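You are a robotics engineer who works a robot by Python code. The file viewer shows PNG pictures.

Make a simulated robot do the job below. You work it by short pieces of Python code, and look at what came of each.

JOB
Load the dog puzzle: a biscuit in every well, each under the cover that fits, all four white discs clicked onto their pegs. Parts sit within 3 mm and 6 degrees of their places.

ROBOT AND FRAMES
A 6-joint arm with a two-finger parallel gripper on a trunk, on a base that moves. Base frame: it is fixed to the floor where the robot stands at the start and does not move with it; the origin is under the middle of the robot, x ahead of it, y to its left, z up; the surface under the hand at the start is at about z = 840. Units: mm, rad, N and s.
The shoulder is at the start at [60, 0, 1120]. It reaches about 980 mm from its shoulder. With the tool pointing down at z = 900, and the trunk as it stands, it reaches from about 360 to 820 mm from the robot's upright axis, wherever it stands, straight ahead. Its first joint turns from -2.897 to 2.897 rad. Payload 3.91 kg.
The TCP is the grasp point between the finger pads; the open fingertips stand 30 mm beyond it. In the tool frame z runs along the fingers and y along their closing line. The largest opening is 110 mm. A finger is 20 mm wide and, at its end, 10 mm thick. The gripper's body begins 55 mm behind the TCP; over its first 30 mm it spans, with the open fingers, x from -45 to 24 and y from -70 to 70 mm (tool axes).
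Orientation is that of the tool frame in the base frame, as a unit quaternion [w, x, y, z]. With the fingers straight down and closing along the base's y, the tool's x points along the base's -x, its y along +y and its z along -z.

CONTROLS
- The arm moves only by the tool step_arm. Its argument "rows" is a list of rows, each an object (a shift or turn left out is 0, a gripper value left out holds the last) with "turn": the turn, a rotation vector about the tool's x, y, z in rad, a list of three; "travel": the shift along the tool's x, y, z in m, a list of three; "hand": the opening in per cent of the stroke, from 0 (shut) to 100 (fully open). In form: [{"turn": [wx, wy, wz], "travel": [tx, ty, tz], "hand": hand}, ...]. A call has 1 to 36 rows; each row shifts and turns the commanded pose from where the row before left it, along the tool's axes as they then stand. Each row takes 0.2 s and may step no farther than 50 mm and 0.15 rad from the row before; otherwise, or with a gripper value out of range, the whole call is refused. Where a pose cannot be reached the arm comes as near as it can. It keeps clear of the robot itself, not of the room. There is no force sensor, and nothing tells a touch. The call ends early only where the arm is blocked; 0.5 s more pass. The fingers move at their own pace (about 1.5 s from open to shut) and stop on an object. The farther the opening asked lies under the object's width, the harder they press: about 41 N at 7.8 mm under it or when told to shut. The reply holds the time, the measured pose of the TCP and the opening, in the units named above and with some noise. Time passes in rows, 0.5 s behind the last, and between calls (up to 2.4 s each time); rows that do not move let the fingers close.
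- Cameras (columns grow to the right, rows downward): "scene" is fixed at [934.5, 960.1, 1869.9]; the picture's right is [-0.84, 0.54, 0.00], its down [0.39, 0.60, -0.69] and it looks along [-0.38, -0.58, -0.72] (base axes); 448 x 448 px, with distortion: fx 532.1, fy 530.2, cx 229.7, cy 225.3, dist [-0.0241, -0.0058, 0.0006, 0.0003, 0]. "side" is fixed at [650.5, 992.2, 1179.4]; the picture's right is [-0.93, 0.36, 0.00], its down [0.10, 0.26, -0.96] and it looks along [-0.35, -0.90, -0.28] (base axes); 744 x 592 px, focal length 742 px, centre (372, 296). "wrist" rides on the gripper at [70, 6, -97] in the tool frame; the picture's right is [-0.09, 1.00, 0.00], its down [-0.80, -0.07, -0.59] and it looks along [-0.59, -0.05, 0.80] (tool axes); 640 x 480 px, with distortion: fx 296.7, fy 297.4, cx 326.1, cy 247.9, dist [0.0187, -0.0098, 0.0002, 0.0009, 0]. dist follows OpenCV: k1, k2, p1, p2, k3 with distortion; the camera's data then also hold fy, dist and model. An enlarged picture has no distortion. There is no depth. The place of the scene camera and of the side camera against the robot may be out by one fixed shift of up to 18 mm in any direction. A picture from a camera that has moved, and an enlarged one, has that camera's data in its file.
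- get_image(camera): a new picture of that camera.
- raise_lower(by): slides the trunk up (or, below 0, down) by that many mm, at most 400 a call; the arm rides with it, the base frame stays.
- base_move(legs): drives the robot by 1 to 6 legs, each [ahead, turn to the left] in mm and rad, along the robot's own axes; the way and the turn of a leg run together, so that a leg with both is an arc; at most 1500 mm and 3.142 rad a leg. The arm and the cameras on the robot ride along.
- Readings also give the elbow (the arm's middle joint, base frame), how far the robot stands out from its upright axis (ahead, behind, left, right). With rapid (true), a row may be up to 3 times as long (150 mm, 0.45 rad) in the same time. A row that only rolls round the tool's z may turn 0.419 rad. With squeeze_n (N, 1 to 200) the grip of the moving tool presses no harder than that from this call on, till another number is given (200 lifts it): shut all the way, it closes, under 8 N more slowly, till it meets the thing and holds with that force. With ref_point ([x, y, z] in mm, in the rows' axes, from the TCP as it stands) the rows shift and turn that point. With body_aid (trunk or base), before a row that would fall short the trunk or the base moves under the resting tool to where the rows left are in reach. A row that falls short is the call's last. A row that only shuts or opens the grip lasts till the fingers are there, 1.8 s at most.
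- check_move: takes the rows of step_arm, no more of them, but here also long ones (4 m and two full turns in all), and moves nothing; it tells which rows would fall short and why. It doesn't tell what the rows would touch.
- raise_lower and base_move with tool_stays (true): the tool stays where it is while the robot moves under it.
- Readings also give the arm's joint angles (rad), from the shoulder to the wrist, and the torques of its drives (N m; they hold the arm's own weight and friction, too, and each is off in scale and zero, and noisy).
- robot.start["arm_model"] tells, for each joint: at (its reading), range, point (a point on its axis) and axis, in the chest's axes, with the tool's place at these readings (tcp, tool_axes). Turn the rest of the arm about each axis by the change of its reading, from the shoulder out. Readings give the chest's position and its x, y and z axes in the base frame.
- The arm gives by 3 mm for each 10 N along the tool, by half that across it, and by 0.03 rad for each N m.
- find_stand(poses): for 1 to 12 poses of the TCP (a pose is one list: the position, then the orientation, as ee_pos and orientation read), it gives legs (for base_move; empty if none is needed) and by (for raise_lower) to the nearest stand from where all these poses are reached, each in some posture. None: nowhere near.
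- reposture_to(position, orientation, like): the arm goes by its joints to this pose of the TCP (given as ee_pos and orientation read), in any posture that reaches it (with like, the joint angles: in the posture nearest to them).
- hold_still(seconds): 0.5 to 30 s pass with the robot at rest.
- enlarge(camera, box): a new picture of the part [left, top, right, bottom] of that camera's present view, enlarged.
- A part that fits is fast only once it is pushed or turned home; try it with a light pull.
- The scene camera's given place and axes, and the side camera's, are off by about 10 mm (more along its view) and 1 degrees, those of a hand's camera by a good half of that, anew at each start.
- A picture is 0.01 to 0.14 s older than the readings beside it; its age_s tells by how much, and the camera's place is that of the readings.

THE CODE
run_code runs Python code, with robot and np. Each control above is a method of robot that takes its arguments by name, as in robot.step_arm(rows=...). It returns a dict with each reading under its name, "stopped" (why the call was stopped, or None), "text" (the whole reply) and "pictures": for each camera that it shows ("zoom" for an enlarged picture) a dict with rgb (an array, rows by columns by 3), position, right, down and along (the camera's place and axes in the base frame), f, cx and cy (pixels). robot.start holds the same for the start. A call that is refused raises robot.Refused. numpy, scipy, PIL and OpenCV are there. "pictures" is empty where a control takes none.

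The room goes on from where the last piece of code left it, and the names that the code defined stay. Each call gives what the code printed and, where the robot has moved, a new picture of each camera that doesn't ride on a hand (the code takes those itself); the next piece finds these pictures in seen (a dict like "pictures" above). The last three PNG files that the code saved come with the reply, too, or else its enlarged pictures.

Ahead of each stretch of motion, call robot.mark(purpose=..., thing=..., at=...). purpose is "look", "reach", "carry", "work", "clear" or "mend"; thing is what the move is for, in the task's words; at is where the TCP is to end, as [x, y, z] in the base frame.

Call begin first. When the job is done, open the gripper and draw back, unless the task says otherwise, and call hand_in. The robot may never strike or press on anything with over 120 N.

Request:
begin()

```text
The code runs in /workdir/runs/start0.
time: 0.0
ee_pos: [468.5, -163.7, 1146.9]
orientation: [0.0, 0.0, 1.0, 0.0]
opening: 109.9
joint angles: [0.382, 0.162, 0.0, 1.944, 0.0, 1.035, -0.382]
joint torques: [0.68, -13.13, 0.16, -7.19, 0.14, 0.25, 0.09]
elbow: [153.2, -39.4, 1510.8]
trunk travel left (down, up): [-545.0, 65.0]
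robot x, y, heading: [1.3, -0.1, -0.004]
stands out: [522.0, 260.0, 263.0, 263.0]
chest position: [-0.3, 0.3, 1118.8]
chest axes: [[1.0, 0.0, -0.0001], [0.0, 1.0, 0.0], [0.0001, 0.0, 1.0]]
at 0 s; pictures: scene, side
```

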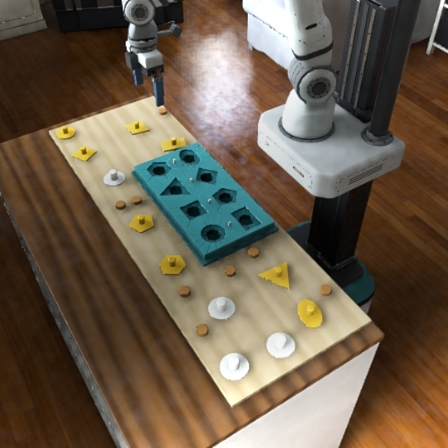

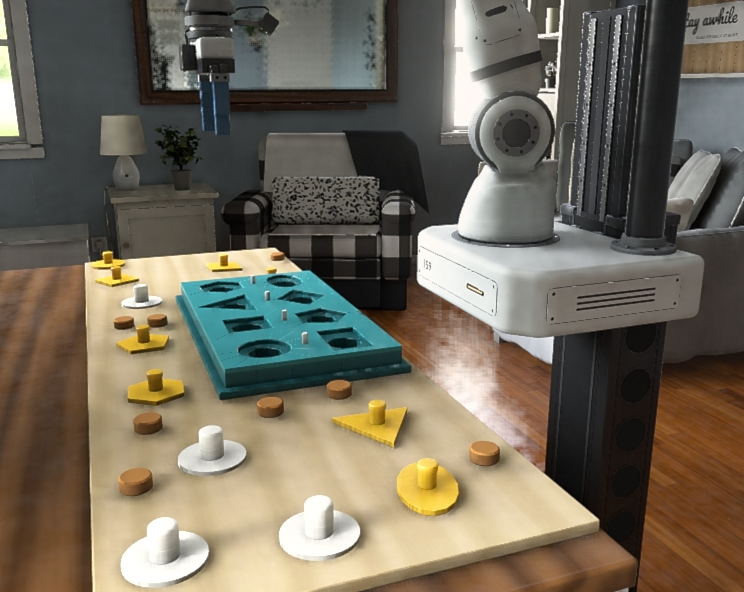

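```python
import json, pickle
print(robot.start.keys())
for k,v in robot.start.items():
    if k!='pictures': print(k, v)
for k,v in robot.start['pictures'].items():
    print(k,{a:b for a,b in v.items() if a!='rgb'})
w=robot.get_image(camera='wrist')
print(w['text'])
print({a:b for a,b in w['pictures']['wrist'].items() if a!='rgb'})
from PIL import Image
Image.fromarray(w['pictures']['wrist']['rgb']).save('w0.png')
```

```text
dict_keys(['stopped', 'text', 'time', 'ee_pos', 'orientation', 'opening', 'joint angles', 'joint torques', 'elbow', 'trunk travel left (down, up)', 'robot x, y, heading', 'stands out', 'chest position', 'chest axes', 'pictures', 'arm_model'])
stopped None
text time: 0.0
ee_pos: [468.5, -163.7, 1146.9]
orientation: [0.0, 0.0, 1.0, 0.0]
opening: 109.9
joint angles: [0.382, 0.162, 0.0, 1.944, 0.0, 1.035, -0.382]
joint torques: [0.68, -13.13, 0.16, -7.19, 0.14, 0.25, 0.09]
elbow: [153.2, -39.4, 1510.8]
trunk travel left (down, up): [-545.0, 65.0]
robot x, y, heading: [1.3, -0.1, -0.004]
stands out: [522.0, 260.0, 263.0, 263.0]
chest position: [-0.3, 0.3, 1118.8]
chest axes: [[1.0, 0.0, -0.0001], [0.0, 1.0, 0.0], [0.0001, 0.0, 1.0]]
time 0.0
ee_pos [468.5, -163.7, 1146.9]
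orientation [0.0, 0.0, 1.0, 0.0]
opening 109.9
joint angles [0.382, 0.162, 0.0, 1.944, 0.0, 1.035, -0.382]
joint torques [0.68, -13.13, 0.16, -7.19, 0.14, 0.25, 0.09]
elbow [153.2, -39.4, 1510.8]
trunk travel left (down, up) [-545.0, 65.0]
robot x, y, heading [1.3, -0.1, -0.004]
stands out [522.0, 260.0, 263.0, 263.0]
chest position [-0.3, 0.3, 1118.8]
chest axes [[1.0, 0.0, -0.0001], [0.0, 1.0, 0.0], [0.0001, 0.0, 1.0]]
arm_model {'at': [0.38153, 0.16179, 0.0, 1.94499, 0.0, 1.03463, -0.38153], 'range': [[-2.86234, 2.86234], [-1.46608, 2.05949], [0.0, 0.0], [0.03491, 2.56563], [-2.86234, 2.86234], [-2.00713, 2.00713], [-3.00197, 3.00197]], 'point': [[59.9, 0.0, -159.8], [59.9, 0.0, 0.2], [77.8, -7.2, 118.6], [154.3, -37.9, 388.8], [266.7, -83.0, 360.9], [467.4, -163.6, 232.4], [467.5, -163.6, 162.4]], 'axis': [[0.0001, 0.0, -1.0], [0.3724, 0.9281, 0.0], [0.0, 0.0, 0.0], [0.3724, 0.9281, 0.0], [0.7979, -0.3202, -0.5107], [0.3724, 0.9281, 0.0], [0.0001, 0.0, -1.0]], 'slides': [False, False, False, False, False, False, False], 'tcp': [467.5, -163.6, 27.4], 'tool_axes': [[-1.0, 0.0, -0.0001], [0.0, 1.0, 0.0], [0.0001, 0.0, -1.0]]}
scene {'position': array([ 934.5,  960.1, 1869.9]), 'right': array([-0.841 ,  0.5411,  0.    ]), 'down': array([ 0.3891,  0.6047, -0.695 ]), 'along': array([-0.376 , -0.5845, -0.719 ]), 'f': 532.1, 'cx': 229.7, 'cy': 225.3, 'fy': 530.2, 'dist': array([-0.0241, -0.0058,  0.0006,  0.0003,  0.    ]), 'model': 'radial', 'age_s': 0.075}
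wrist {'position': array([ 397.8, -156.5, 1244.8]), 'right': array([ 0.0886,  0.996 , -0.    ]), 'down': array([ 0.7998, -0.071 ,  0.596 ]), 'along': array([ 0.5936, -0.0528, -0.803 ]), 'f': 296.7, 'cx': 326.1, 'cy': 247.9, 'fy': 297.4, 'dist': array([ 0.0187, -0.0098,  0.0002,  0.0009,  0.    ]), 'model': 'radial', 'age_s': 0.033}
side {'position': array([ 650.5,  992.2, 1179.4]), 'right': array([-0.9326,  0.3608,  0.    ]), 'down': array([ 0.0995,  0.2572, -0.9612]), 'along': array([-0.3468, -0.8965, -0.2758]), 'f': 742.0, 'cx': 372.0, 'cy': 296.0, 'age_s': 0.094}
taken
{'position': array([ 397.8, -156.5, 1244.8]), 'right': array([ 0.0886,  0.996 , -0.    ]), 'down': array([ 0.7998, -0.071 ,  0.596 ]), 'along': array([ 0.5936, -0.0528, -0.803 ]), 'f': 296.7, 'cx': 326.1, 'cy': 247.9, 'fy': 297.4, 'dist': array([ 0.0187, -0.0098,  0.0002,  0.0009,  0.    ]), 'model': 'radial', 'age_s': 0.033}
at 0 s; pictures: w0.png
```

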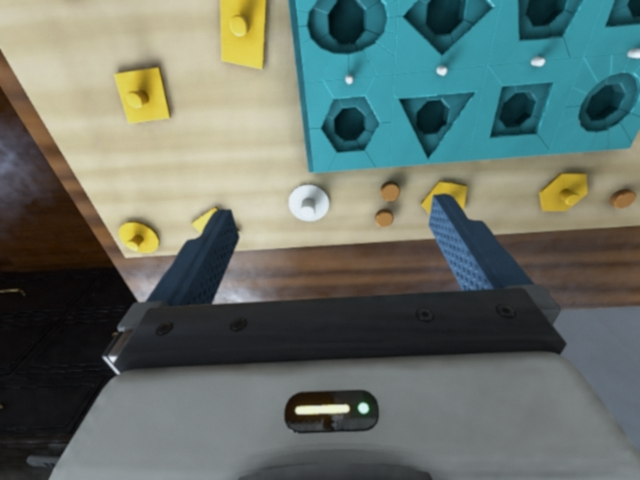

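```python
def save(p,name):
    Image.fromarray(p['rgb']).save(name)
Z={}
def zoom(cam,box,name):
    r=robot.enlarge(camera=cam,box=box)
    p=r['pictures']['zoom']; Z[name]=p; save(p,name+'.png')
    print(name,p['rgb'].shape,{a:b for a,b in p.items() if a!='rgb'})
    return p
zoom('scene',[120,130,290,280],'s_board')
zoom('scene',[40,80,210,250],'s_left')
zoom('scene',[150,230,345,400],'s_right')
```

```text
s_board (448, 448, 3) {'position': array([ 934.5,  960.1, 1869.9]), 'right': array([-0.841 ,  0.5411,  0.    ]), 'down': array([ 0.3891,  0.6047, -0.695 ]), 'along': array([-0.376 , -0.5845, -0.719 ]), 'f': 1399.6, 'cx': 289.1, 'cy': 277.7, 'age_s': 0.075}
s_left (448, 448, 3) {'position': array([ 934.5,  960.1, 1869.9]), 'right': array([-0.841 ,  0.5411,  0.    ]), 'down': array([ 0.3891,  0.6047, -0.695 ]), 'along': array([-0.376 , -0.5845, -0.719 ]), 'f': 1389.4, 'cx': 498.7, 'cy': 383.0, 'age_s': 0.075}
s_right (448, 448, 3) {'position': array([ 934.5,  960.1, 1869.9]), 'right': array([-0.841 ,  0.5411,  0.    ]), 'down': array([ 0.3891,  0.6047, -0.695 ]), 'along': array([-0.376 , -0.5845, -0.719 ]), 'f': 1218.8, 'cx': 183.0, 'cy': 17.2, 'age_s': 0.075}
at 0 s; pictures: s_board.png, s_left.png, s_right.png
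```

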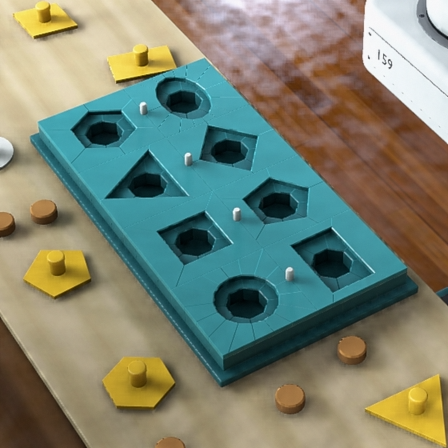

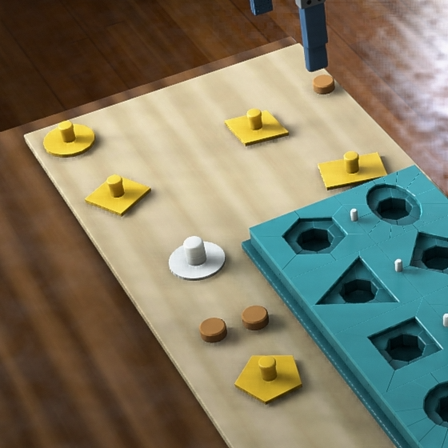

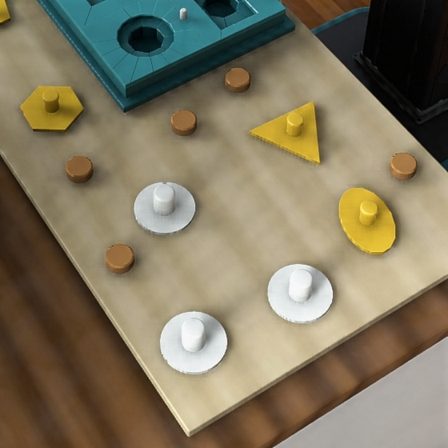

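```python
zoom('wrist',[280,0,480,200],'w_b1')
zoom('wrist',[440,0,640,200],'w_b2')
zoom('wrist',[90,0,350,260],'w_l')
```

```text
w_b1 (480, 640, 3) {'position': array([ 397.8, -156.5, 1244.8]), 'right': array([ 0.0886,  0.996 , -0.    ]), 'down': array([ 0.7998, -0.071 ,  0.596 ]), 'along': array([ 0.5936, -0.0528, -0.803 ]), 'f': 719.6, 'cx': 190.3, 'cy': 595.2, 'age_s': 0.033}
w_b2 (480, 640, 3) {'position': array([ 397.8, -156.5, 1244.8]), 'right': array([ 0.0886,  0.996 , -0.    ]), 'down': array([ 0.7998, -0.071 ,  0.596 ]), 'along': array([ 0.5936, -0.0528, -0.803 ]), 'f': 714.8, 'cx': -163.5, 'cy': 594.0, 'age_s': 0.033}
w_l (480, 640, 3) {'position': array([ 397.8, -156.5, 1244.8]), 'right': array([ 0.0886,  0.996 , -0.    ]), 'down': array([ 0.7998, -0.071 ,  0.596 ]), 'along': array([ 0.5936, -0.0528, -0.803 ]), 'f': 551.9, 'cx': 516.3, 'cy': 457.4, 'age_s': 0.033}
at 0 s; pictures: w_b1.png, w_b2.png, w_l.png
```

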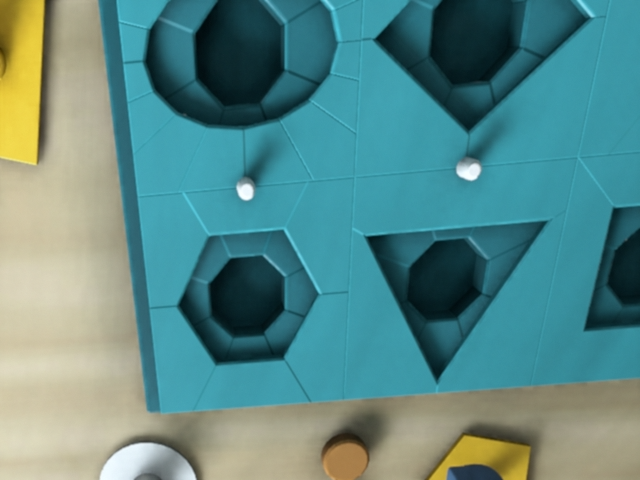

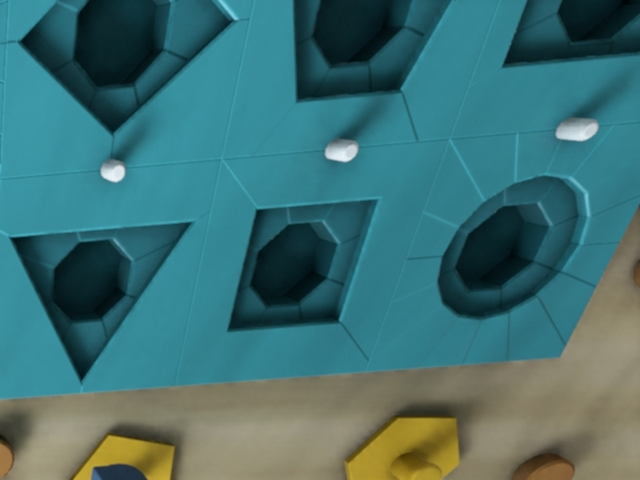

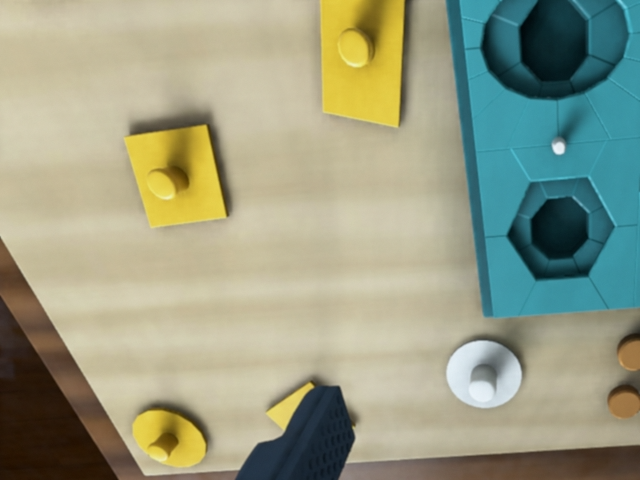

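```python
zoom('side',[170,240,420,420],'d_b')
zoom('side',[100,400,380,592],'d_n')
zoom('side',[300,360,520,530],'d_r')
```

```text
d_b (592, 744, 3) {'position': array([ 650.5,  992.2, 1179.4]), 'right': array([-0.9326,  0.3608,  0.    ]), 'down': array([ 0.0995,  0.2572, -0.9612]), 'along': array([-0.3468, -0.8965, -0.2758]), 'f': 2208.1, 'cx': 601.2, 'cy': 194.8, 'age_s': 0.094}
d_n (592, 744, 3) {'position': array([ 650.5,  992.2, 1179.4]), 'right': array([-0.9326,  0.3608,  0.    ]), 'down': array([ 0.0995,  0.2572, -0.9612]), 'along': array([-0.3468, -0.8965, -0.2758]), 'f': 1971.5, 'cx': 722.7, 'cy': -194.5, 'age_s': 0.094}
d_r (592, 744, 3) {'position': array([ 650.5,  992.2, 1179.4]), 'right': array([-0.9326,  0.3608,  0.    ]), 'down': array([ 0.0995,  0.2572, -0.9612]), 'along': array([-0.3468, -0.8965, -0.2758]), 'f': 2509.2, 'cx': 243.5, 'cy': -207.9, 'age_s': 0.094}
at 0 s; pictures: d_b.png, d_n.png, d_r.png
```

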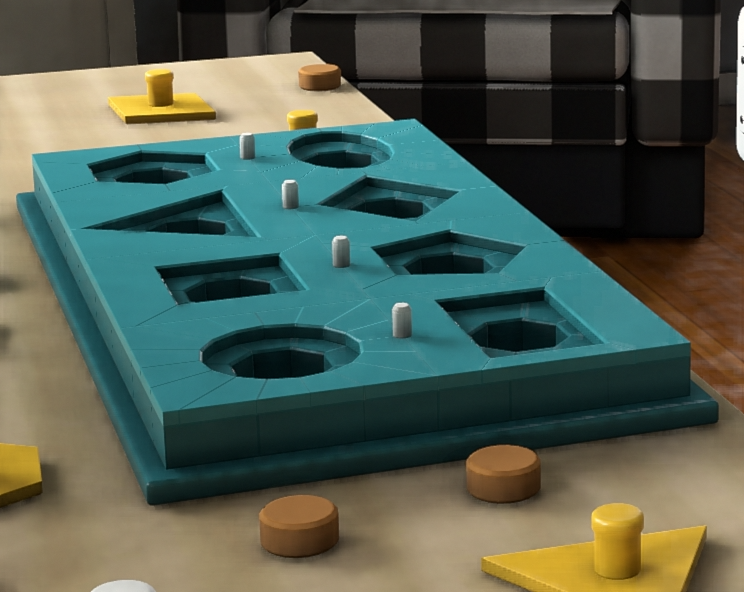

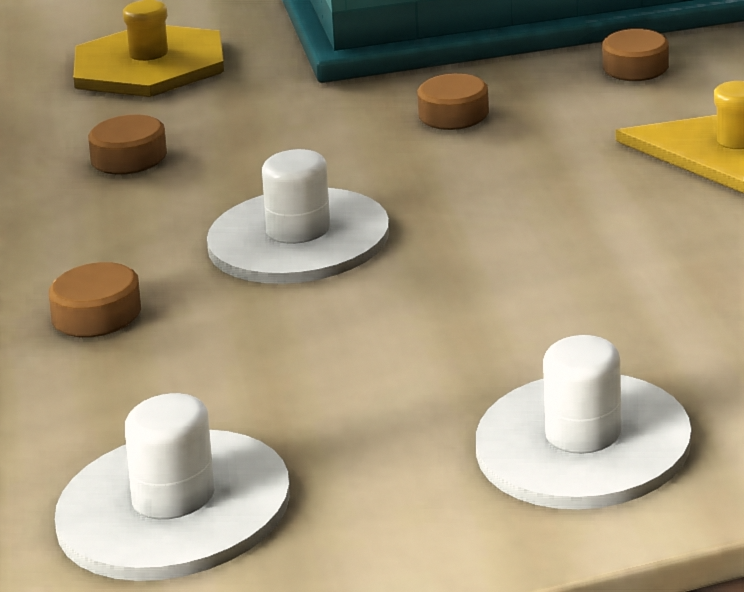

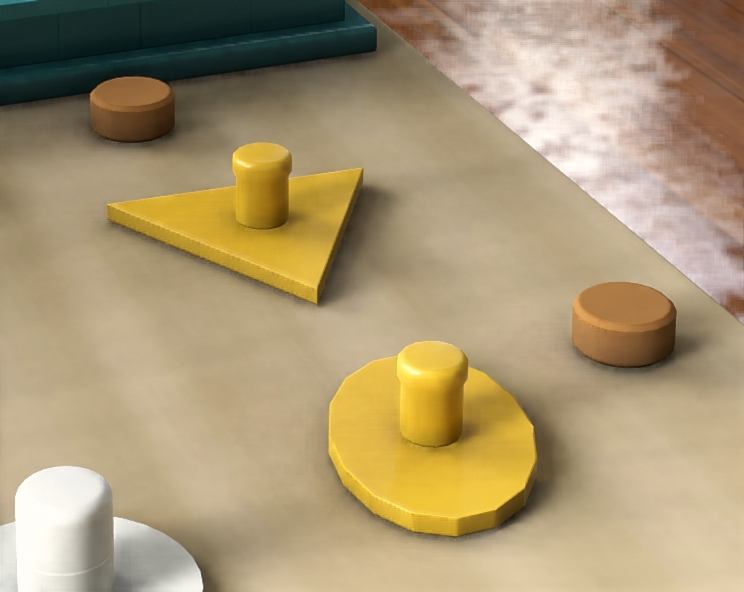

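```python
import cv2
from scipy.spatial.transform import Rotation as Rot
from scipy.optimize import least_squares
def camR(p): 
    R=np.array([p['right'],p['down'],p['along']],float)
    U,_,Vt=np.linalg.svd(R); return U@Vt
def proj(p,P):
    P=np.atleast_2d(np.asarray(P,float))
    q=(P-np.asarray(p['position']))@camR(p).T
    x=q[:,0]/q[:,2]; y=q[:,1]/q[:,2]
    if 'dist' in p and p['dist'] is not None:
        k1,k2,p1,p2,k3=p['dist']; r2=x*x+y*y
        rad=1+k1*r2+k2*r2**2+k3*r2**3
        x,y=x*rad+2*p1*x*y+p2*(r2+2*x*x), y*rad+p1*(r2+2*y*y)+2*p2*x*y
    return np.c_[p['f']*x+p['cx'], p.get('fy',p['f'])*y+p['cy']]
def ray(p,uv):
    uv=np.atleast_2d(np.asarray(uv,float))
    x=(uv[:,0]-p['cx'])/p['f']; y=(uv[:,1]-p['cy'])/p.get('fy',p['f'])
    if 'dist' in p and p['dist'] is not None:
        k1,k2,p1,p2,k3=p['dist']; x0,y0=x.copy(),y.copy()
        for _ in range(30):
            r2=x*x+y*y; rad=1+k1*r2+k2*r2**2+k3*r2**3
            x,y=(x0-(2*p1*x*y+p2*(r2+2*x*x)))/rad,(y0-(p1*(r2+2*y*y)+2*p2*x*y))/rad
    d=np.c_[x,y,np.ones_like(x)]@camR(p)
    return d/np.linalg.norm(d,axis=1)[:,None]
def bp(p,uv,z):
    d=ray(p,uv); o=np.asarray(p['position'])
    return o+d*((z-o[2])/d[:,2])[:,None]
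def ortho(p,z,x0,x1,y0,y1,s=1.0):
    # picture: columns = y, rows = x
    ys=np.arange(y0,y1,1/s); xs=np.arange(x0,x1,1/s)
    Y,X=np.meshgrid(ys,xs)
    P=np.c_[X.ravel(),Y.ravel(),np.full(X.size,z)]
    uv=proj(p,P).astype(np.float32)
    q=(P-np.asarray(p['position']))@camR(p).T
    bad=(q[:,2]<=0)|((q[:,0]**2+q[:,1]**2)>4*q[:,2]**2)
    uv[bad]=-100
    return cv2.remap(p['rgb'],uv[:,0].reshape(X.shape),uv[:,1].reshape(X.shape),cv2.INTER_CUBIC)
def grid(im,x0,y0,s,step=50):
    im=im.copy()
    for y in np.arange(np.ceil(y0/step)*step,y0+im.shape[1]/s,step):
        c=int((y-y0)*s); cv2.line(im,(c,0),(c,8),(255,0,0),1); cv2.putText(im,str(int(y)),(c-10,20),0,0.35,(255,0,0),1)
    for x in np.arange(np.ceil(x0/step)*step,x0+im.shape[0]/s,step):
        c=int((x-x0)*s); cv2.line(im,(0,c),(8,c),(255,0,0),1); cv2.putText(im,str(int(x)),(10,c+4),0,0.35,(255,0,0),1)
    return im
S0=robot.start['pictures']['scene']; D0=robot.start['pictures']['side']; W0=w['pictures']['wrist']
for n,p in (('o_s',S0),('o_d',D0),('o_w',W0)):
    Image.fromarray(grid(ortho(p,840,200,750,-600,600,1.1),200,-600,1.1)).save(n+'.png')
```

```text
at 0 s; pictures: o_s.png, o_d.png, o_w.png
```

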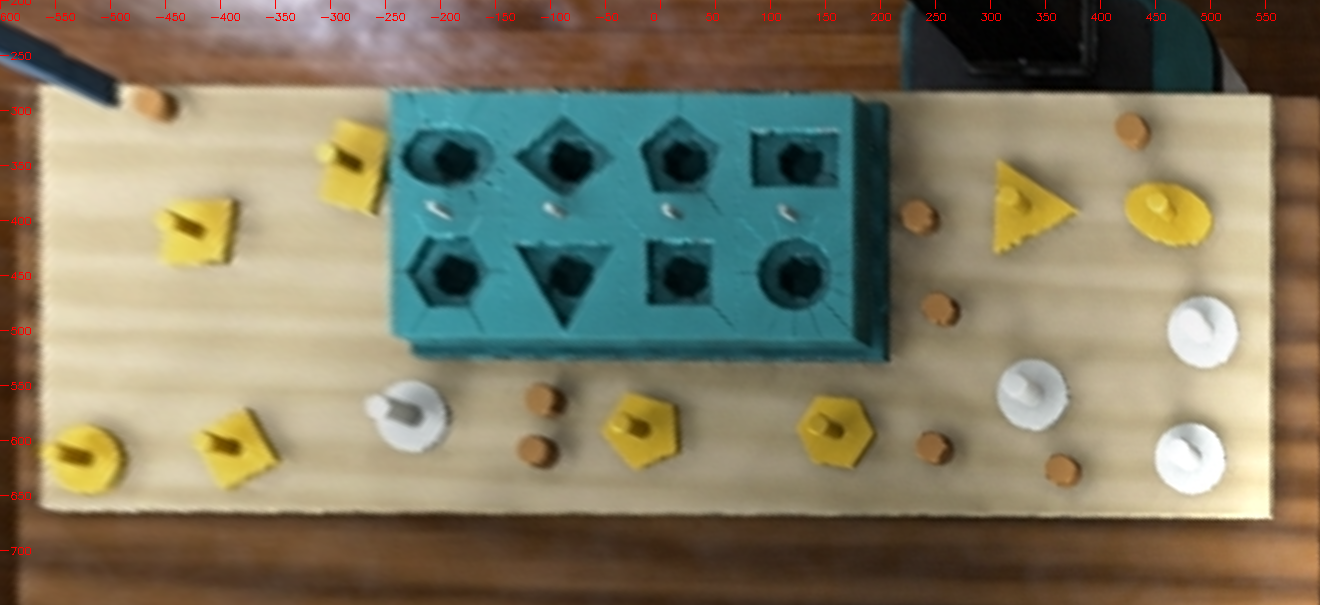

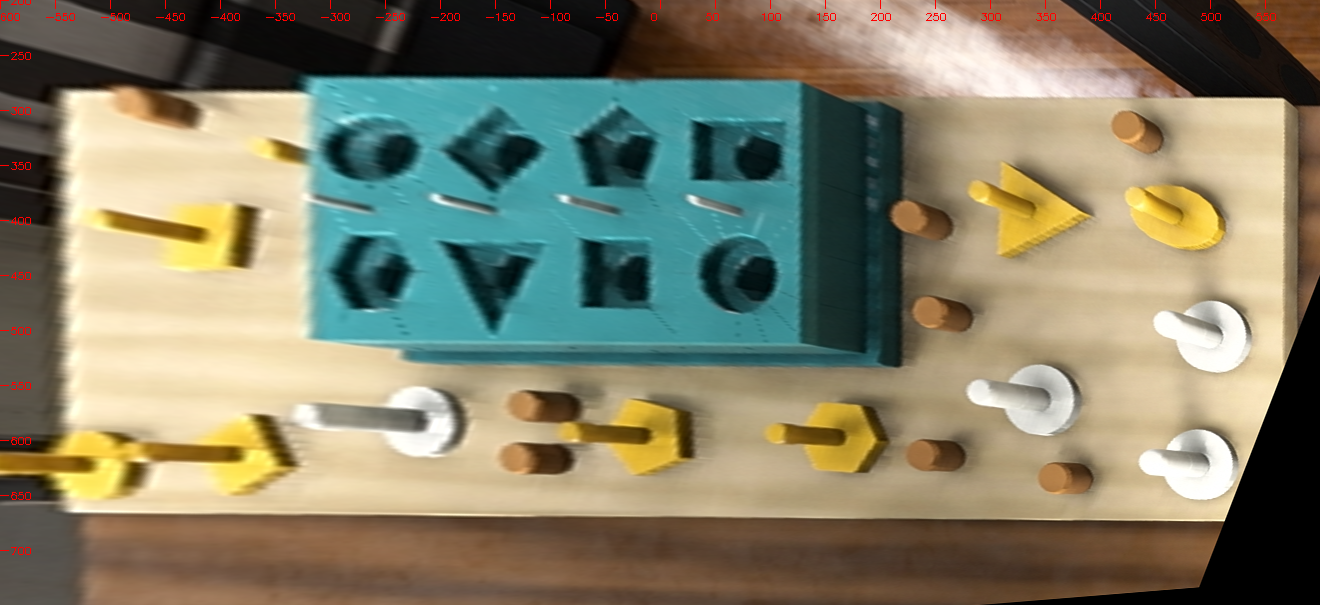

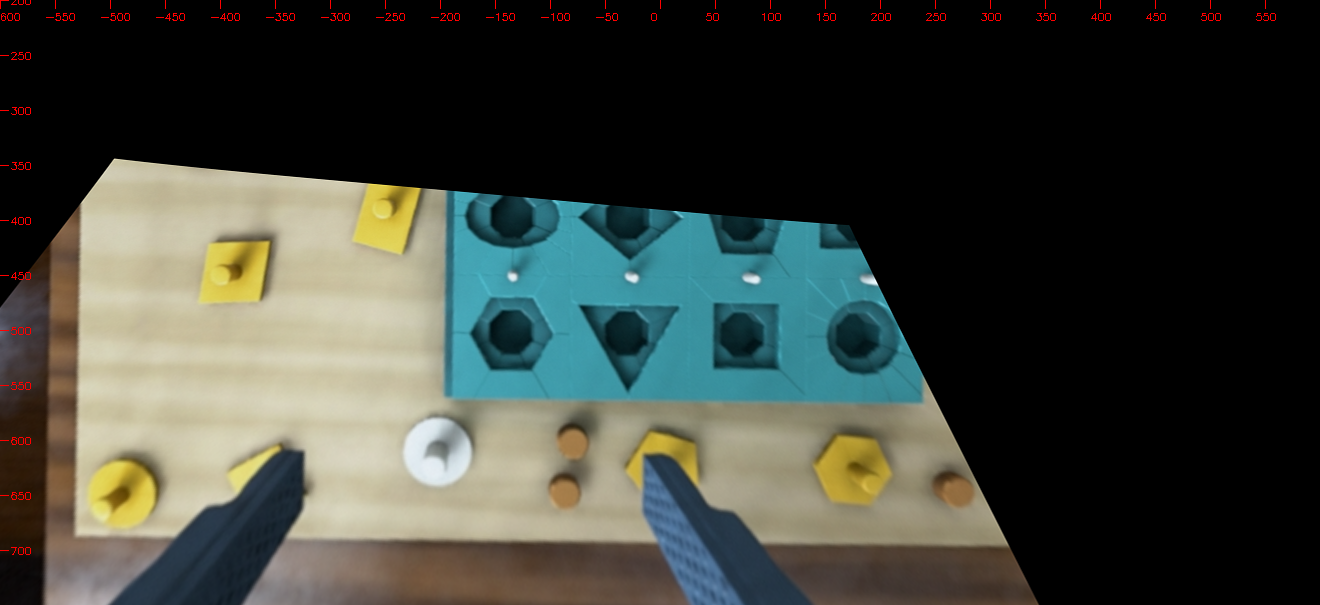

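```python
print({k:v for k,v in w.items() if k!='pictures'})
for i in range(5):
    r=robot.get_image(camera='wrist'); p=r['pictures']['wrist']; print(p['position'],p['along'],p['right'],p['age_s'], np.abs(p['rgb'].astype(int)-W0['rgb']).mean())
print([m for m in dir(robot) if not m.startswith('_')])
def rows_test(p):
    d=np.array(p)-np.array([468.5,-163.7,1146.9])
    return [dict(travel=[-d[0]/1000,d[1]/1000,-d[2]/1000])]
for p in ([370,0,900],[360,-30,900],[340,0,900],[370,0,960],[370,0,1000],[330,-440,872],[650,520,880],[650,-500,880]):
    r=robot.check_move(rows=rows_test(p)); print(p,r['text'])
```

```text
{'stopped': None, 'text': 'taken', 'taken': ''}
[ 397.8 -156.5 1244.8] [ 0.5936 -0.0528 -0.803 ] [ 0.0886  0.996  -0.    ] 0.033 12.05189453125
[ 397.8 -156.5 1244.8] [ 0.5936 -0.0528 -0.803 ] [ 0.0886  0.996  -0.    ] 0.033 4.786700303819444
[ 397.8 -156.5 1244.8] [ 0.5936 -0.0528 -0.803 ] [ 0.0886  0.996  -0.    ] 0.033 5.212795138888889
[ 397.8 -156.5 1244.8] [ 0.5936 -0.0528 -0.803 ] [ 0.0886  0.996  -0.    ] 0.033 12.584562717013888
[ 397.8 -156.5 1244.8] [ 0.5936 -0.0528 -0.803 ] [ 0.0886  0.996  -0.    ] 0.033 5.334639756944444
['Refused', 'start']
[370, 0, 900] every row is in reach
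[360, -30, 900] every row is in reach
[340, 0, 900] would fall short: row 1 (row 1: joint 3 at its end (1 is at the shoulder); short by 29.0 mm and 0.0 rad; the last pose is in reach with the trunk moved by -150.0 mm; with body_aid the robot looks for a place from which the rows are in reach)
[370, 0, 960] every row is in reach
[370, 0, 1000] every row is in reach
[330, -440, 872] every row is in reach
[650, 520, 880] would fall short: row 1 (row 1: the arm is stretched; short by 13.0 mm and 0.0 rad; no clear posture reaches the last pose from here; it does with the base 100.0 mm ahead and 0.0 to the left; it does with the tool turned by [0.367, -0.367, 0.0] rad about the base axes; with body_aid the robot looks for a place from which the rows are in reach)
[650, -500, 880] every row is in reach
at 0 s; pictures: scene, side
```

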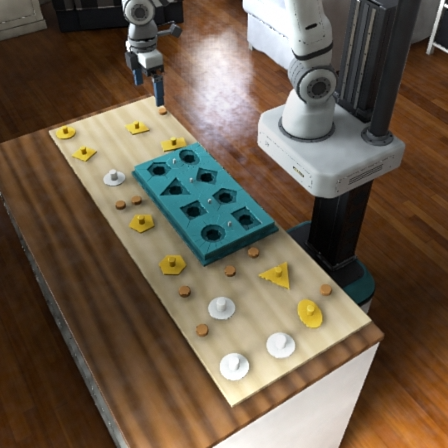

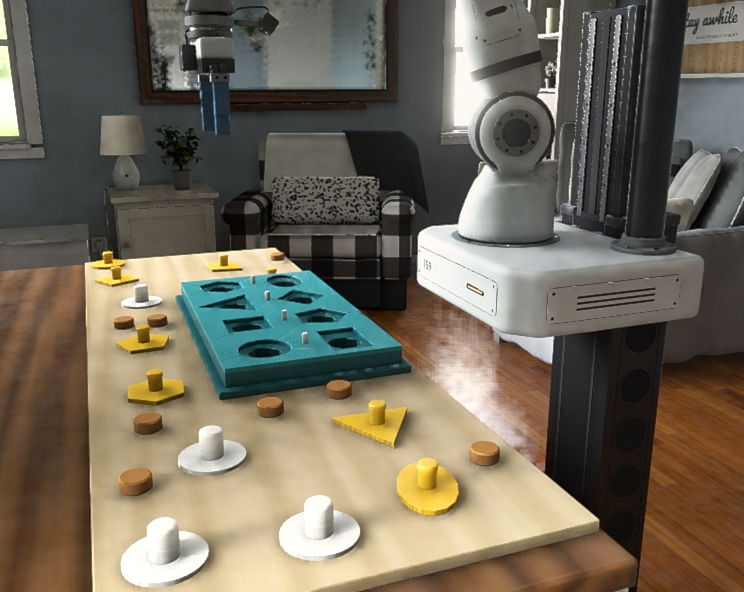

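```python
import time
def mosaic(cam,box,zf,base):
    # pinhole picture at zf times the resolution from enlarged tiles; pixel-index convention (centre of px i = i)
    H,Wd=base['rgb'].shape[:2]
    tw,th=Wd/zf,H/zf
    l,t,r_,b=box
    f=base['f']*zf
    cx=(base['cx']-l)*zf; cy=(base['cy']-t)*zf
    out=np.zeros((int((b-t)*zf),int((r_-l)*zf),3),np.float32); wt=np.zeros(out.shape[:2],np.float32)
    nx=max(1,int(np.ceil(((r_-l)-tw)/(tw*0.85)))+1); ny=max(1,int(np.ceil(((b-t)-th)/(th*0.85)))+1)
    for y in np.linspace(t,max(t,b-th),ny):
        for x in np.linspace(l,max(l,r_-tw),nx):
            x0=int(min(x,Wd-tw)); y0=int(min(y,H-th))
            p=robot.enlarge(camera=cam,box=[x0,y0,min(Wd,int(x0+tw+1)),min(H,int(y0+th+1))])['pictures']['zoom']
            s=f/p['f']
            M=np.array([[s,0,cx-(p['cx']-0.5)*s],[0,s,cy-(p['cy']-0.5)*s]])
            h,w_=p['rgb'].shape[:2]
            m=np.minimum(np.minimum(np.arange(h),np.arange(h)[::-1])[:,None],np.minimum(np.arange(w_),np.arange(w_)[::-1])[None,:]).astype(np.float32)
            m=np.clip(m,0,30)
            a=cv2.warpAffine(p['rgb'].astype(np.float32),M,out.shape[1::-1],flags=cv2.INTER_LINEAR)
            mm=cv2.warpAffine(m,M,out.shape[1::-1],flags=cv2.INTER_LINEAR)
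            out+=a*mm[...,None]; wt+=mm
    out=(out/np.maximum(wt,1e-6)[...,None]).clip(0,255).astype(np.uint8)
    return dict(rgb=out,position=p['position'],right=p['right'],down=p['down'],along=p['along'],f=f,cx=cx,cy=cy)
t=time.time()
MS=mosaic('scene',[40,0,390,410],6,S0); print(time.time()-t,MS['rgb'].shape)
MD=mosaic('side',[70,230,620,592],4,D0); print(time.time()-t,MD['rgb'].shape)
MW=mosaic('wrist',[0,0,640,380],3,W0); print(time.time()-t,MW['rgb'].shape)
save(MS,'MS.png');save(MD,'MD.png');save(MW,'MW.png')
```

```text
52.837666511535645 (2460, 2100, 3)
67.2517557144165 (1448, 2200, 3)
78.67584872245789 (1140, 1920, 3)
at 0 s; pictures: MW.png
```

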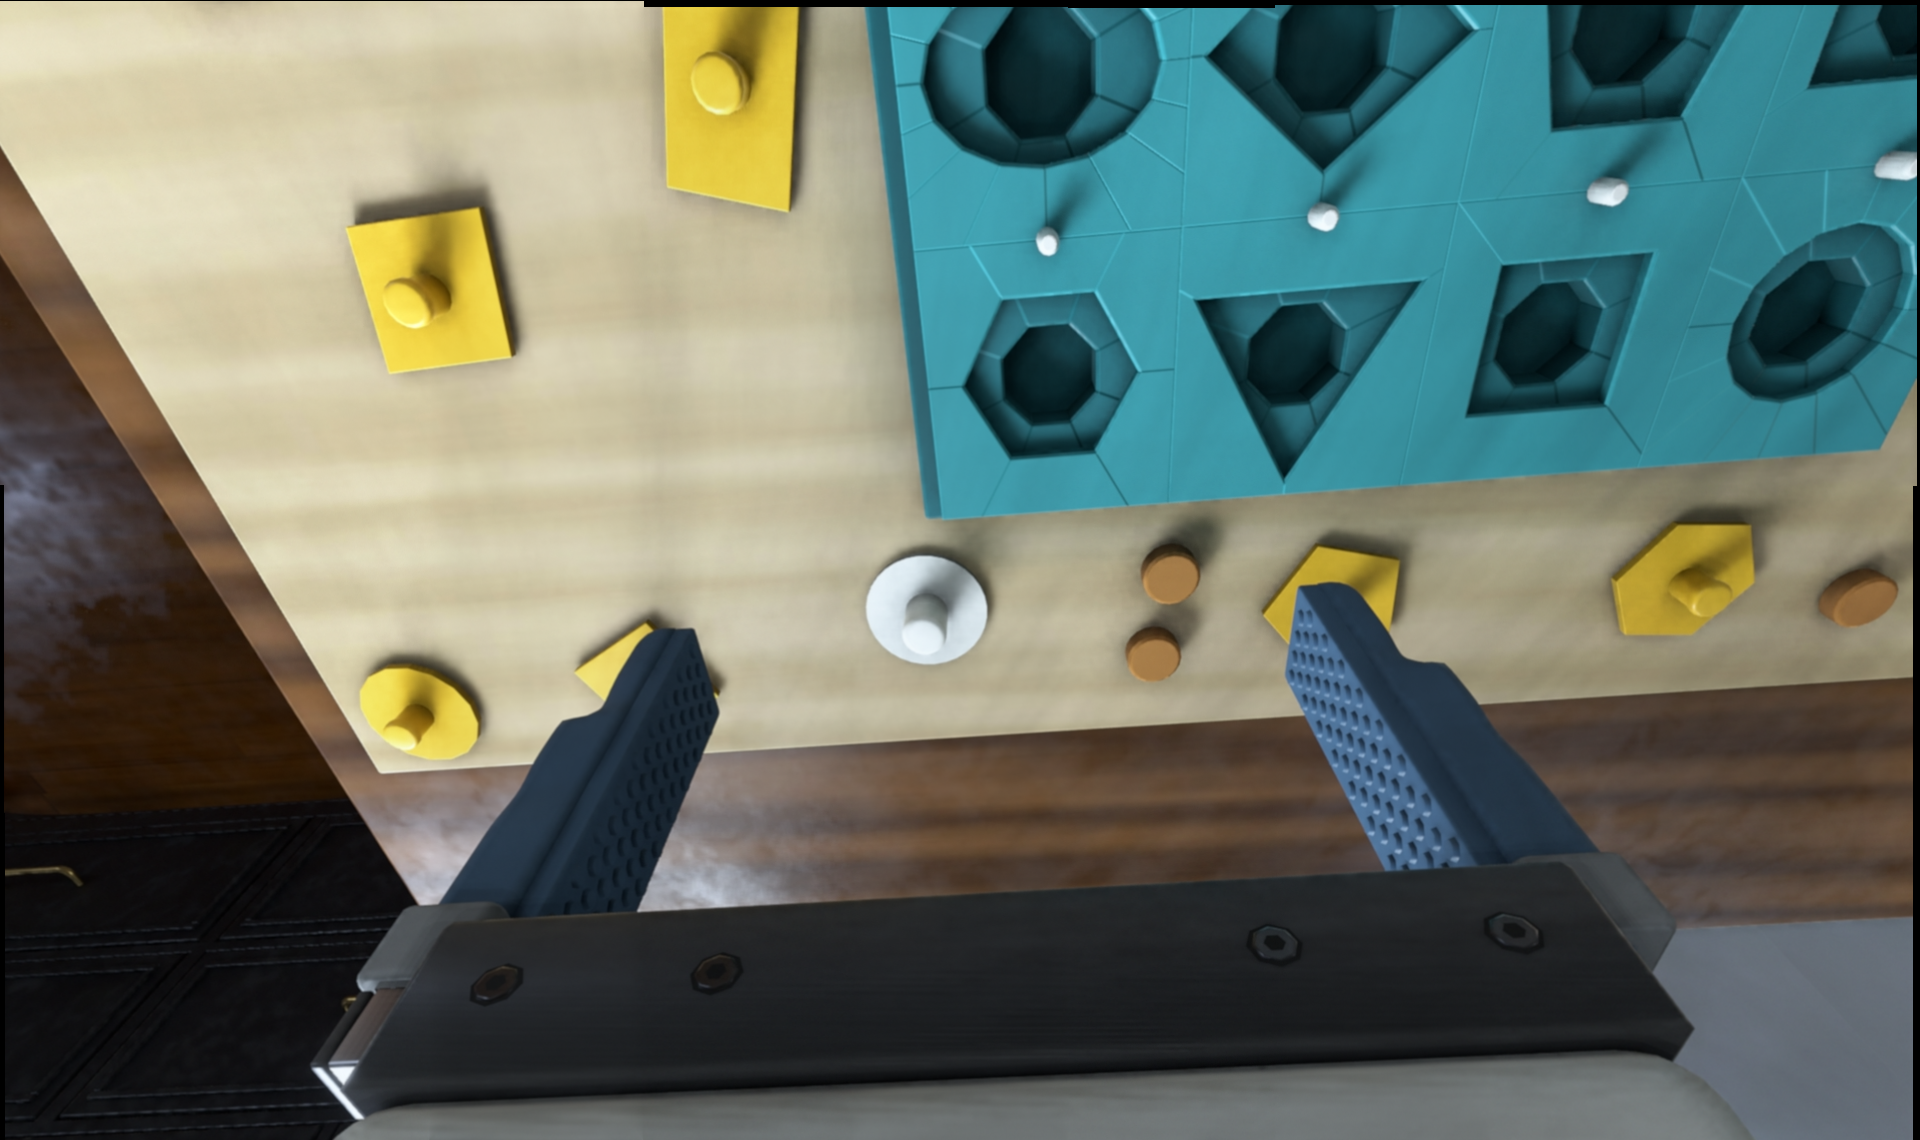

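```python
def crop(p,l,t,r,b,name,s=1,step=100,pts=None,lines=None):
    im=p['rgb'][t:b,l:r].copy()
    if s!=1: im=cv2.resize(im,None,fx=s,fy=s,interpolation=cv2.INTER_CUBIC)
    for u in range(int(np.ceil(l/step)*step),r,step):
        c=int((u-l+.5)*s); cv2.line(im,(c,0),(c,8),(255,0,0),1); cv2.putText(im,str(u),(c-12,20),0,0.4,(255,0,0),1)
    for v in range(int(np.ceil(t/step)*step),b,step):
        c=int((v-t+.5)*s); cv2.line(im,(0,c),(8,c),(255,0,0),1); cv2.putText(im,str(v),(10,c+4),0,0.4,(255,0,0),1)
    if pts is not None:
        for u,v in pts: cv2.circle(im,(int(((u-l+.5)*s-.5)*16),int(((v-t+.5)*s-.5)*16)),24,(255,0,255),-1,cv2.LINE_AA,4)
    if lines is not None:
        for L in lines:
            q=(((np.array(L)-[l,t]+.5)*s-.5)*16).astype(np.int32); cv2.polylines(im,[q],True,(255,0,0),1,cv2.LINE_AA,4)
    if name: Image.fromarray(im).save(name+'.png')
    return im
crop(MS,500,800,1500,1650,'c1')
crop(MD,380,130,1400,720,'c2')
crop(MS,0,0,1000,1150,'c3');
```

```text
at 0 s; pictures: c1.png, c2.png, c3.png
```

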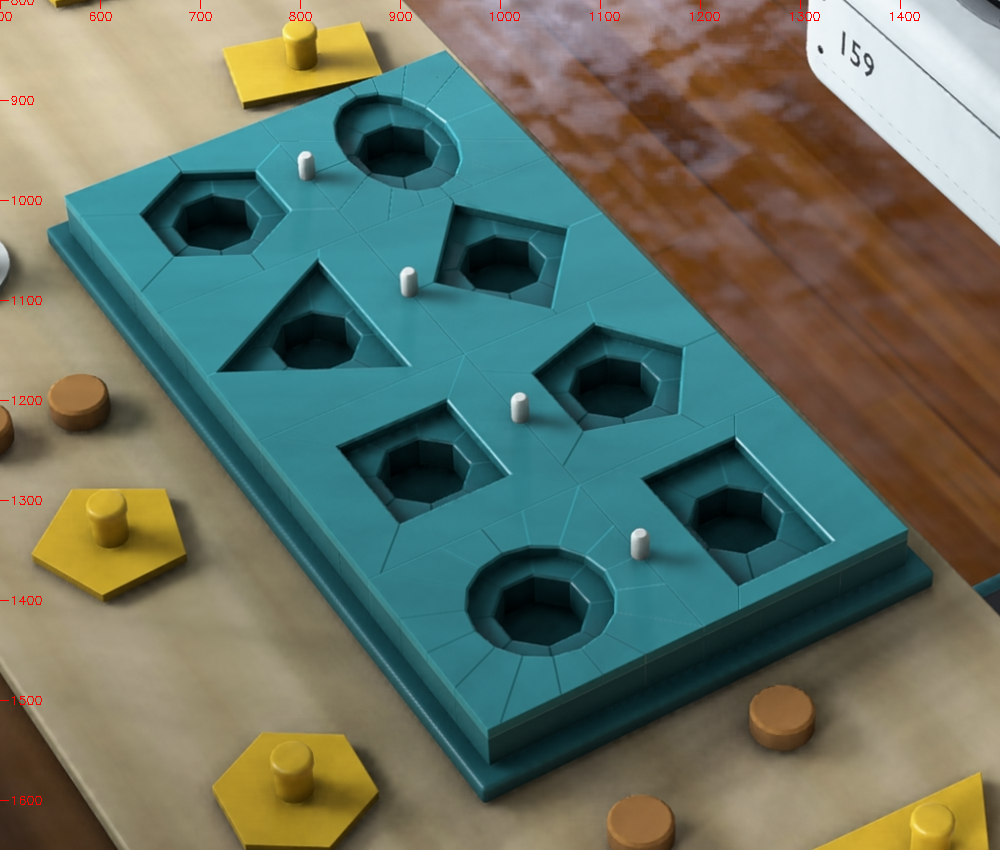

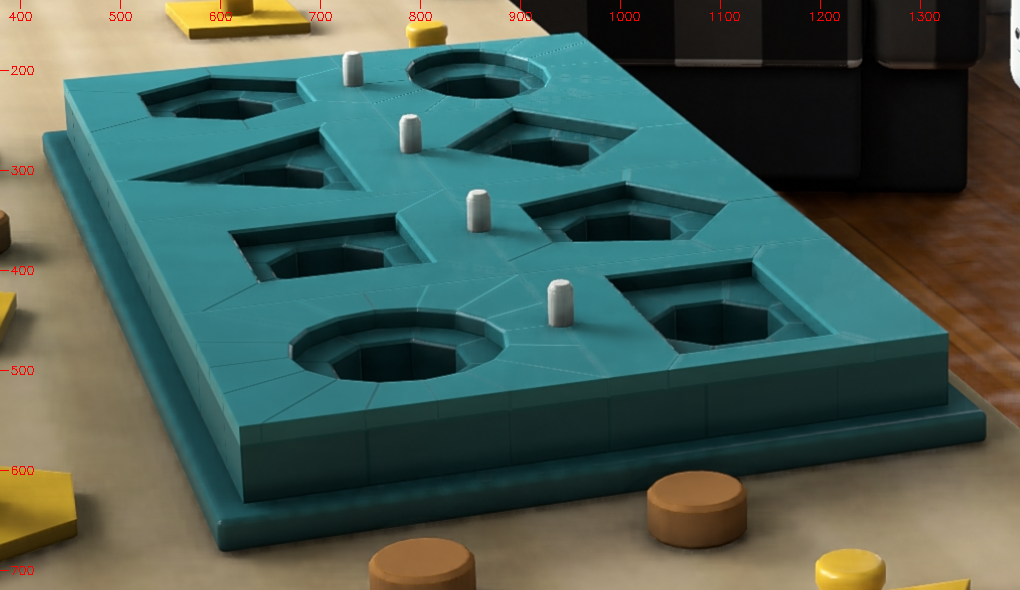

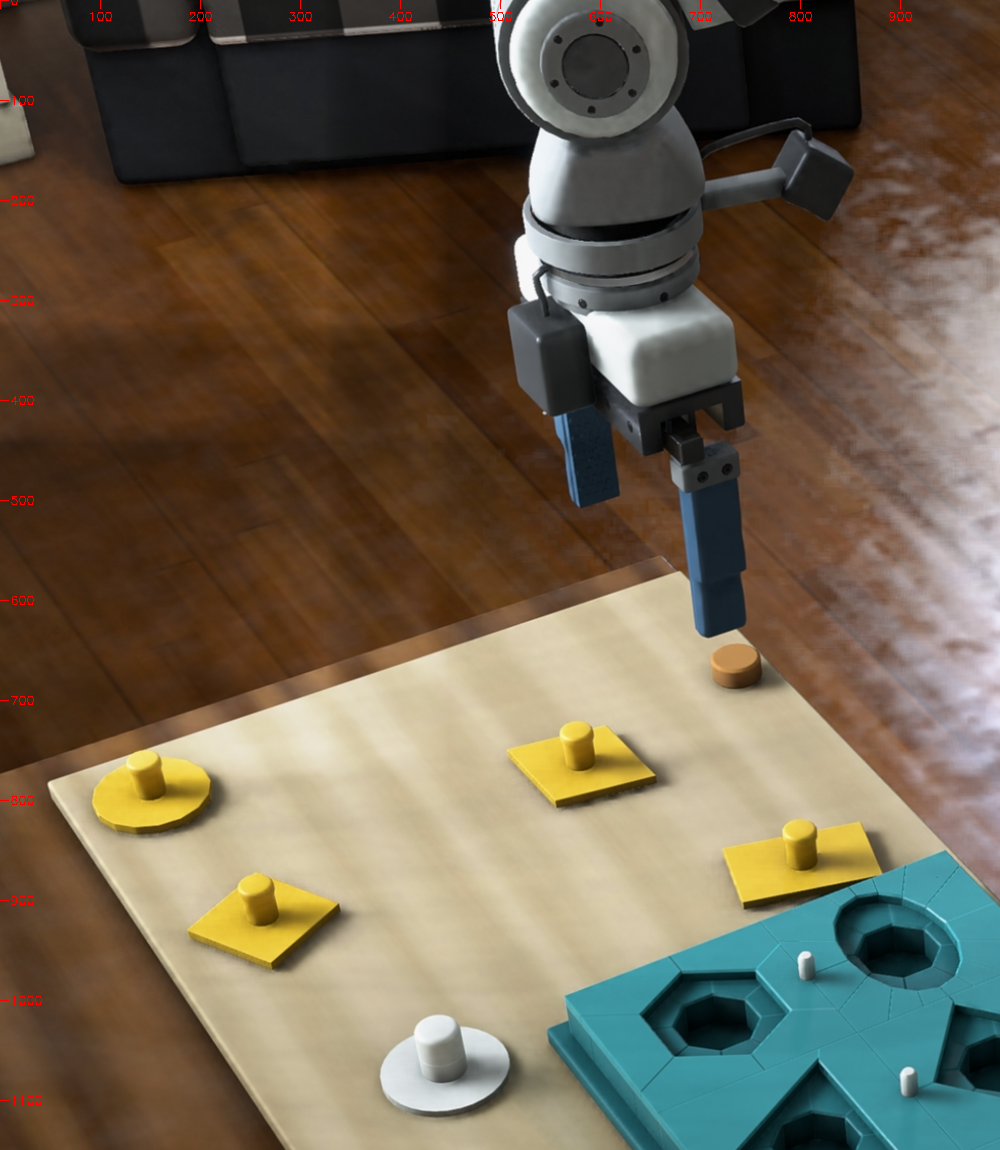

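```python
top={ # scene, side, wrist
'A':((566,995),(444,209),(941,518)),'B':((946,851),(957,163),None),'C':((1407,1330),(1327,464),None),'D':((990,1530),(620,557),(1880,449)),
't0':((717,1171),(510,309),(1284,483)),'t1':((820,1059),(702,257),(1195,298)),'t2':((912,1166),(750,321),(1426,281)),
's0':((837,1246),(608,361),(1466,417)),'s1':((948,1200),(777,343),(1502,265)),'s2':((1012,1274),(817,392),(1656,253)),'s3':((899,1323),(640,411),(1609,405)),
'r0':((1142,1279),(986,407),(1810,88)),'r1':((1237,1237),(1134,390),None),'r2':((1334,1340),(1216,464),None),'r3':((1239,1385),(1058,482),None),
'h0':((681,970),(588,206),(962,386)),'h1':((757,971),(679,209),(1001,298)),'h2':((792,1010),(696,230),(1100,291)),'h3':((748,1054),(626,249),(1141,371)),'h4':((673,1055),(535,247),(1097,453)),'h5':((640,1015),(518,223),(1010,460)),
'd0':((953,1003),(893,239),(1206,57)),'d1':((1069,1028),(1018,259),None),'d2':((1052,1107),(960,299),(1480,28)),'d3':((934,1084),(827,277),(1323,172)),
'p0':((1032,1173),(919,335),(1552,131)),'p1':((1094,1123),(1007,312),None),'p2':((1186,1147),(1107,333),None),'p3':((1181,1213),(1075,369),None),'p4':((1083,1231),(950,372),(1685,117)),
}
cov={'q0':((507,753),None,(389,373)),'q1':((607,727),None,(347,227)),'q2':((656,775),None,(481,208)),'q3':((557,801),None,(512,356)),
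'e0':((723,850),None,(667,186)),'e1':((744,902),None,(790,211)),'x0':((761,1533),None,(1675,524)),'x1':((712,1589),None,(1612,579)),'x2':((844,1535),None,None)}
del cov['x0'],cov['x1'],cov['x2']
tcp0=np.array([468.5,-163.7,1146.9])
fing=[((10,-55,-30),(581,507),(718,712)),((-10,-55,-30),(620,496),(693,629)),((10,55,-30),None,(1286,675)),((-10,55,-30),None,(1298,586)),((10,65,-30),(704,637),None),((-10,65,-30),(746,627),None)]
def adj(p,d):
    q=dict(p); R=Rot.from_rotvec(d[3:]).as_matrix()@camR(p).T
    q['position']=np.asarray(p['position'])+d[:3]; q['right'],q['down'],q['along']=R.T
    return q
names=list(top)+list(cov); allp={**top,**cov}
x0=np.r_[np.zeros(18),875,848,np.concatenate([bp(MS,allp[n][0],875 if n in top else 848)[0,:2] for n in names])]
def res(x):
    cams=[adj(MS,x[:6]),adj(MD,x[6:12]),adj(MW,x[12:18])]; r=[]
    for i,n in enumerate(names):
        P=np.r_[x[20+2*i:22+2*i],x[18] if n in top else x[19]]
        for c,uv in zip(cams,allp[n]):
            if uv is not None: r+=list((proj(c,P)[0]-uv)/1.5)
    for d,us,uw in fing:
        if us: r+=list((proj(cams[0],tcp0+d)[0]-us)/4)
        if uw: r+=list((proj(cams[2],tcp0+d)[0]-uw)/5)
    r+=list(x[:3]/12)+list(x[3:6]/0.012)+list(x[6:9]/12)+list(x[9:12]/0.012)+list(x[12:15]/4)+list(x[15:18]/0.008)
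    return np.array(r)
sol=least_squares(res,x0,x_scale='jac',loss='soft_l1')
np.set_printoptions(precision=3,suppress=True,linewidth=160)
x=sol.x; print(x[:6],x[6:12],x[12:18],x[18:20],np.sqrt(np.mean(sol.fun**2)))
for i,n in enumerate(names): print(n,x[20+2*i:22+2*i].round(1))
print(sol.fun[-34:].round(1))
xc0=x.copy()
```

```text
[ 3.826 -5.952  3.195  0.004 -0.005  0.001] [  4.344 -15.225   4.141  -0.004   0.      0.005] [-14.315  -3.684  17.662   0.002   0.008   0.009] [885.772 859.261] 1.2117562139083373
A [ 533.3 -188.1]
B [ 323.8 -186.6]
C [325.7 211.2]
D [535.1 211. ]
t0 [529.3 -38.9]
t1 [453.1 -81.6]
t2 [454.1   5.6]
s0 [507.4  33. ]
s1 [451.1  33.3]
s2 [451.3  89.5]
s3 [507.4  89.7]
r0 [404.8 123.4]
r1 [355.6 124. ]
r2 [356.2 199.1]
r3 [405.3 198.4]
h0 [ 478.7 -173.9]
h1 [ 447.2 -155.5]
h2 [ 447.8 -118.4]
h3 [ 478.2 -101.8]
h4 [ 509.5 -119.6]
h5 [ 509.7 -156. ]
d0 [379.8 -82.5]
d1 [343.9 -36.9]
d2 [379.3   6.9]
d3 [416.1 -38.5]
p0 [409.8  39.3]
p1 [368.3  26.3]
p2 [343.2  62.5]
p3 [367.1  97.5]
p4 [409.4  84. ]
q0 [ 460.1 -419.6]
q1 [ 405.8 -410.5]
q2 [ 403.8 -355.5]
q3 [ 457.4 -364.4]
e0 [ 402.6 -281. ]
e1 [ 414.4 -235.8]
[-0.5  0.   0.5  0.8  0.1 -0.6  0.1 -0.5 -0.5  0.5 -0.2 -0.7  0.3  0.2  0.5 -1.   0.3 -0.5  0.3  0.3 -0.4  0.1  0.4 -1.3  0.3 -0.3  0.   0.4 -3.6 -0.9  4.4
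  0.3  1.   1.1]
at 0 s; pictures: none, as the robot has not moved
```

```python
R0=np.diag([-1.,1,-1])
def Ryaw(a): return Rot.from_rotvec([0,0,a]).as_matrix()@R0
def q2R(q): return Rot.from_quat([q[1],q[2],q[3],q[0]]).as_matrix()
CMD=dict(p=np.array([468.0,-163.6,1146.9]),yaw=0.0,hand=100.0)
LOG=[]; LAST=dict(r=robot.start)
def rounded(pts,rad):
    pts=[np.asarray(p,float) for p in pts]
    pts=[p for i,p in enumerate(pts) if i==0 or np.linalg.norm(p-pts[i-1])>1e-6]
    if len(pts)==1: return np.array([pts[0],pts[0]])
    out=[pts[0]]
    for i in range(1,len(pts)-1):
        a,b,c=pts[i-1],pts[i],pts[i+1]
        la,lc=np.linalg.norm(b-a),np.linalg.norm(c-b)
        r=rad[i-1] if np.ndim(rad) else rad
        ra,rc=(r if np.ndim(r) else (r,r))
        ra=min(ra,la*(1.0 if i==1 else .5)); rc=min(rc,lc*(1.0 if i==len(pts)-2 else .5))
        p0=b+(a-b)/la*ra; p2=b+(c-b)/lc*rc
        for t in np.linspace(0,1,25): out.append((1-t)**2*p0+2*t*(1-t)*b+t*t*p2)
    out.append(pts[-1]); return np.array(out)
def plan(pts,yaw=None,hand=None,rad=40,vmax=230,acc=450,dec=None,yawwin=(0.1,0.9),handat=0.0,start=None,nmin=1):
    st=start or CMD
    C=rounded([st['p']]+list(pts),rad)
    s=np.r_[0,np.cumsum(np.linalg.norm(np.diff(C,axis=0),axis=1))]; L=s[-1]
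    dec=dec or acc
    yaw=st['yaw'] if yaw is None else yaw; hand=st['hand'] if hand is None else hand
    ss=np.linspace(0,max(L,1e-6),801); sm=(ss[1:]+ss[:-1])/2
    v=np.minimum(vmax,np.minimum(np.sqrt(2*acc*sm),np.sqrt(2*dec*(ss[-1]-sm))))
    tt=np.r_[0,np.cumsum(np.diff(ss)/v)]
    n=max(nmin,int(np.ceil(tt[-1]/0.2)))
    while True:
        f=np.linspace(0,1,n+1); si=np.interp(f*tt[-1],tt,ss)
        u=np.clip((f-yawwin[0])/(yawwin[1]-yawwin[0]),0,1); u=u*u*(3-2*u)
        ya=st['yaw']+(yaw-st['yaw'])*u
        if np.abs(np.diff(ya)).max()<=0.145: break
        n+=1
    P=np.c_[[np.interp(si,s,C[:,k]) for k in range(3)]].T
    return [dict(p=P[i],yaw=ya[i],hand=hand if f[i]>handat else st['hand']) for i in range(1,n+1)]
def torows(W):
    rows=[]; c=CMD
    for w_ in W:
        d=Ryaw(c['yaw']).T@(w_['p']-c['p'])/1000
        rows.append(dict(travel=[float(a) for a in d],turn=[0.,0.,float(-(w_['yaw']-c['yaw']))],hand=float(w_['hand']))); c=w_
    return rows
def run(W,check=True,**kw):
    rows=torows(W)
    if check:
        t=robot.check_move(rows=rows)['text']
        if 'every row is in reach' not in t: raise RuntimeError(t)
    r=robot.step_arm(rows=rows,**kw)
    CMD.update(p=W[-1]['p'].copy(),yaw=W[-1]['yaw'],hand=W[-1]['hand'])
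    LAST['r']=r; LOG.append((dict(CMD),{k:v for k,v in r.items() if k!='pictures'}))
    e=Rot.from_matrix(q2R(r['orientation'])@Ryaw(CMD['yaw']).T).as_rotvec()
    print(f"t={r['time']} n={len(rows)} cmd={CMD['p'].round(1)} yaw={np.degrees(CMD['yaw']):.1f} err={(np.array(r['ee_pos'])-CMD['p']).round(1)} rot={e.round(4)} open={r['opening']} chest={r['chest position']} stopped={r['stopped']}")
    return r
def pct(mm): return mm/110*100
VIEWS=[]
def snap(name,nz=None):
    p=robot.get_image(camera='wrist')['pictures']['wrist']
    v=dict(name=name,full=p,read={k:v for k,v in LAST['r'].items() if k!='pictures'},cmd=dict(CMD),zooms=[])
    VIEWS.append(v); return v
v=snap('start'); v['mos']=MW
v['side_f']=zoom('side',[160,40,284,139],'f_side'); v['scene_f']=zoom('scene',[110,45,185,120],'f_scene')
W=plan([[425,45,1060]],hand=pct(70)); print(len(W),robot.check_move(rows=torows(W))['text'])
```

```text
f_side (592, 744, 3) {'position': array([ 650.5,  992.2, 1179.4]), 'right': array([-0.933,  0.361,  0.   ]), 'down': array([ 0.1  ,  0.257, -0.961]), 'along': array([-0.347, -0.896, -0.276]), 'f': 4436.8, 'cx': 1269.0, 'cy': 1530.8, 'age_s': 0.094}
f_scene (448, 448, 3) {'position': array([ 934.5,  960.1, 1869.9]), 'right': array([-0.841,  0.541,  0.   ]), 'down': array([ 0.389,  0.605, -0.695]), 'along': array([-0.376, -0.585, -0.719]), 'f': 3135.2, 'cx': 710.2, 'cy': 1071.3, 'age_s': 0.075}
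8 every row is in reach
at 0 s; pictures: scene, side, f_side.png, f_scene.png
```

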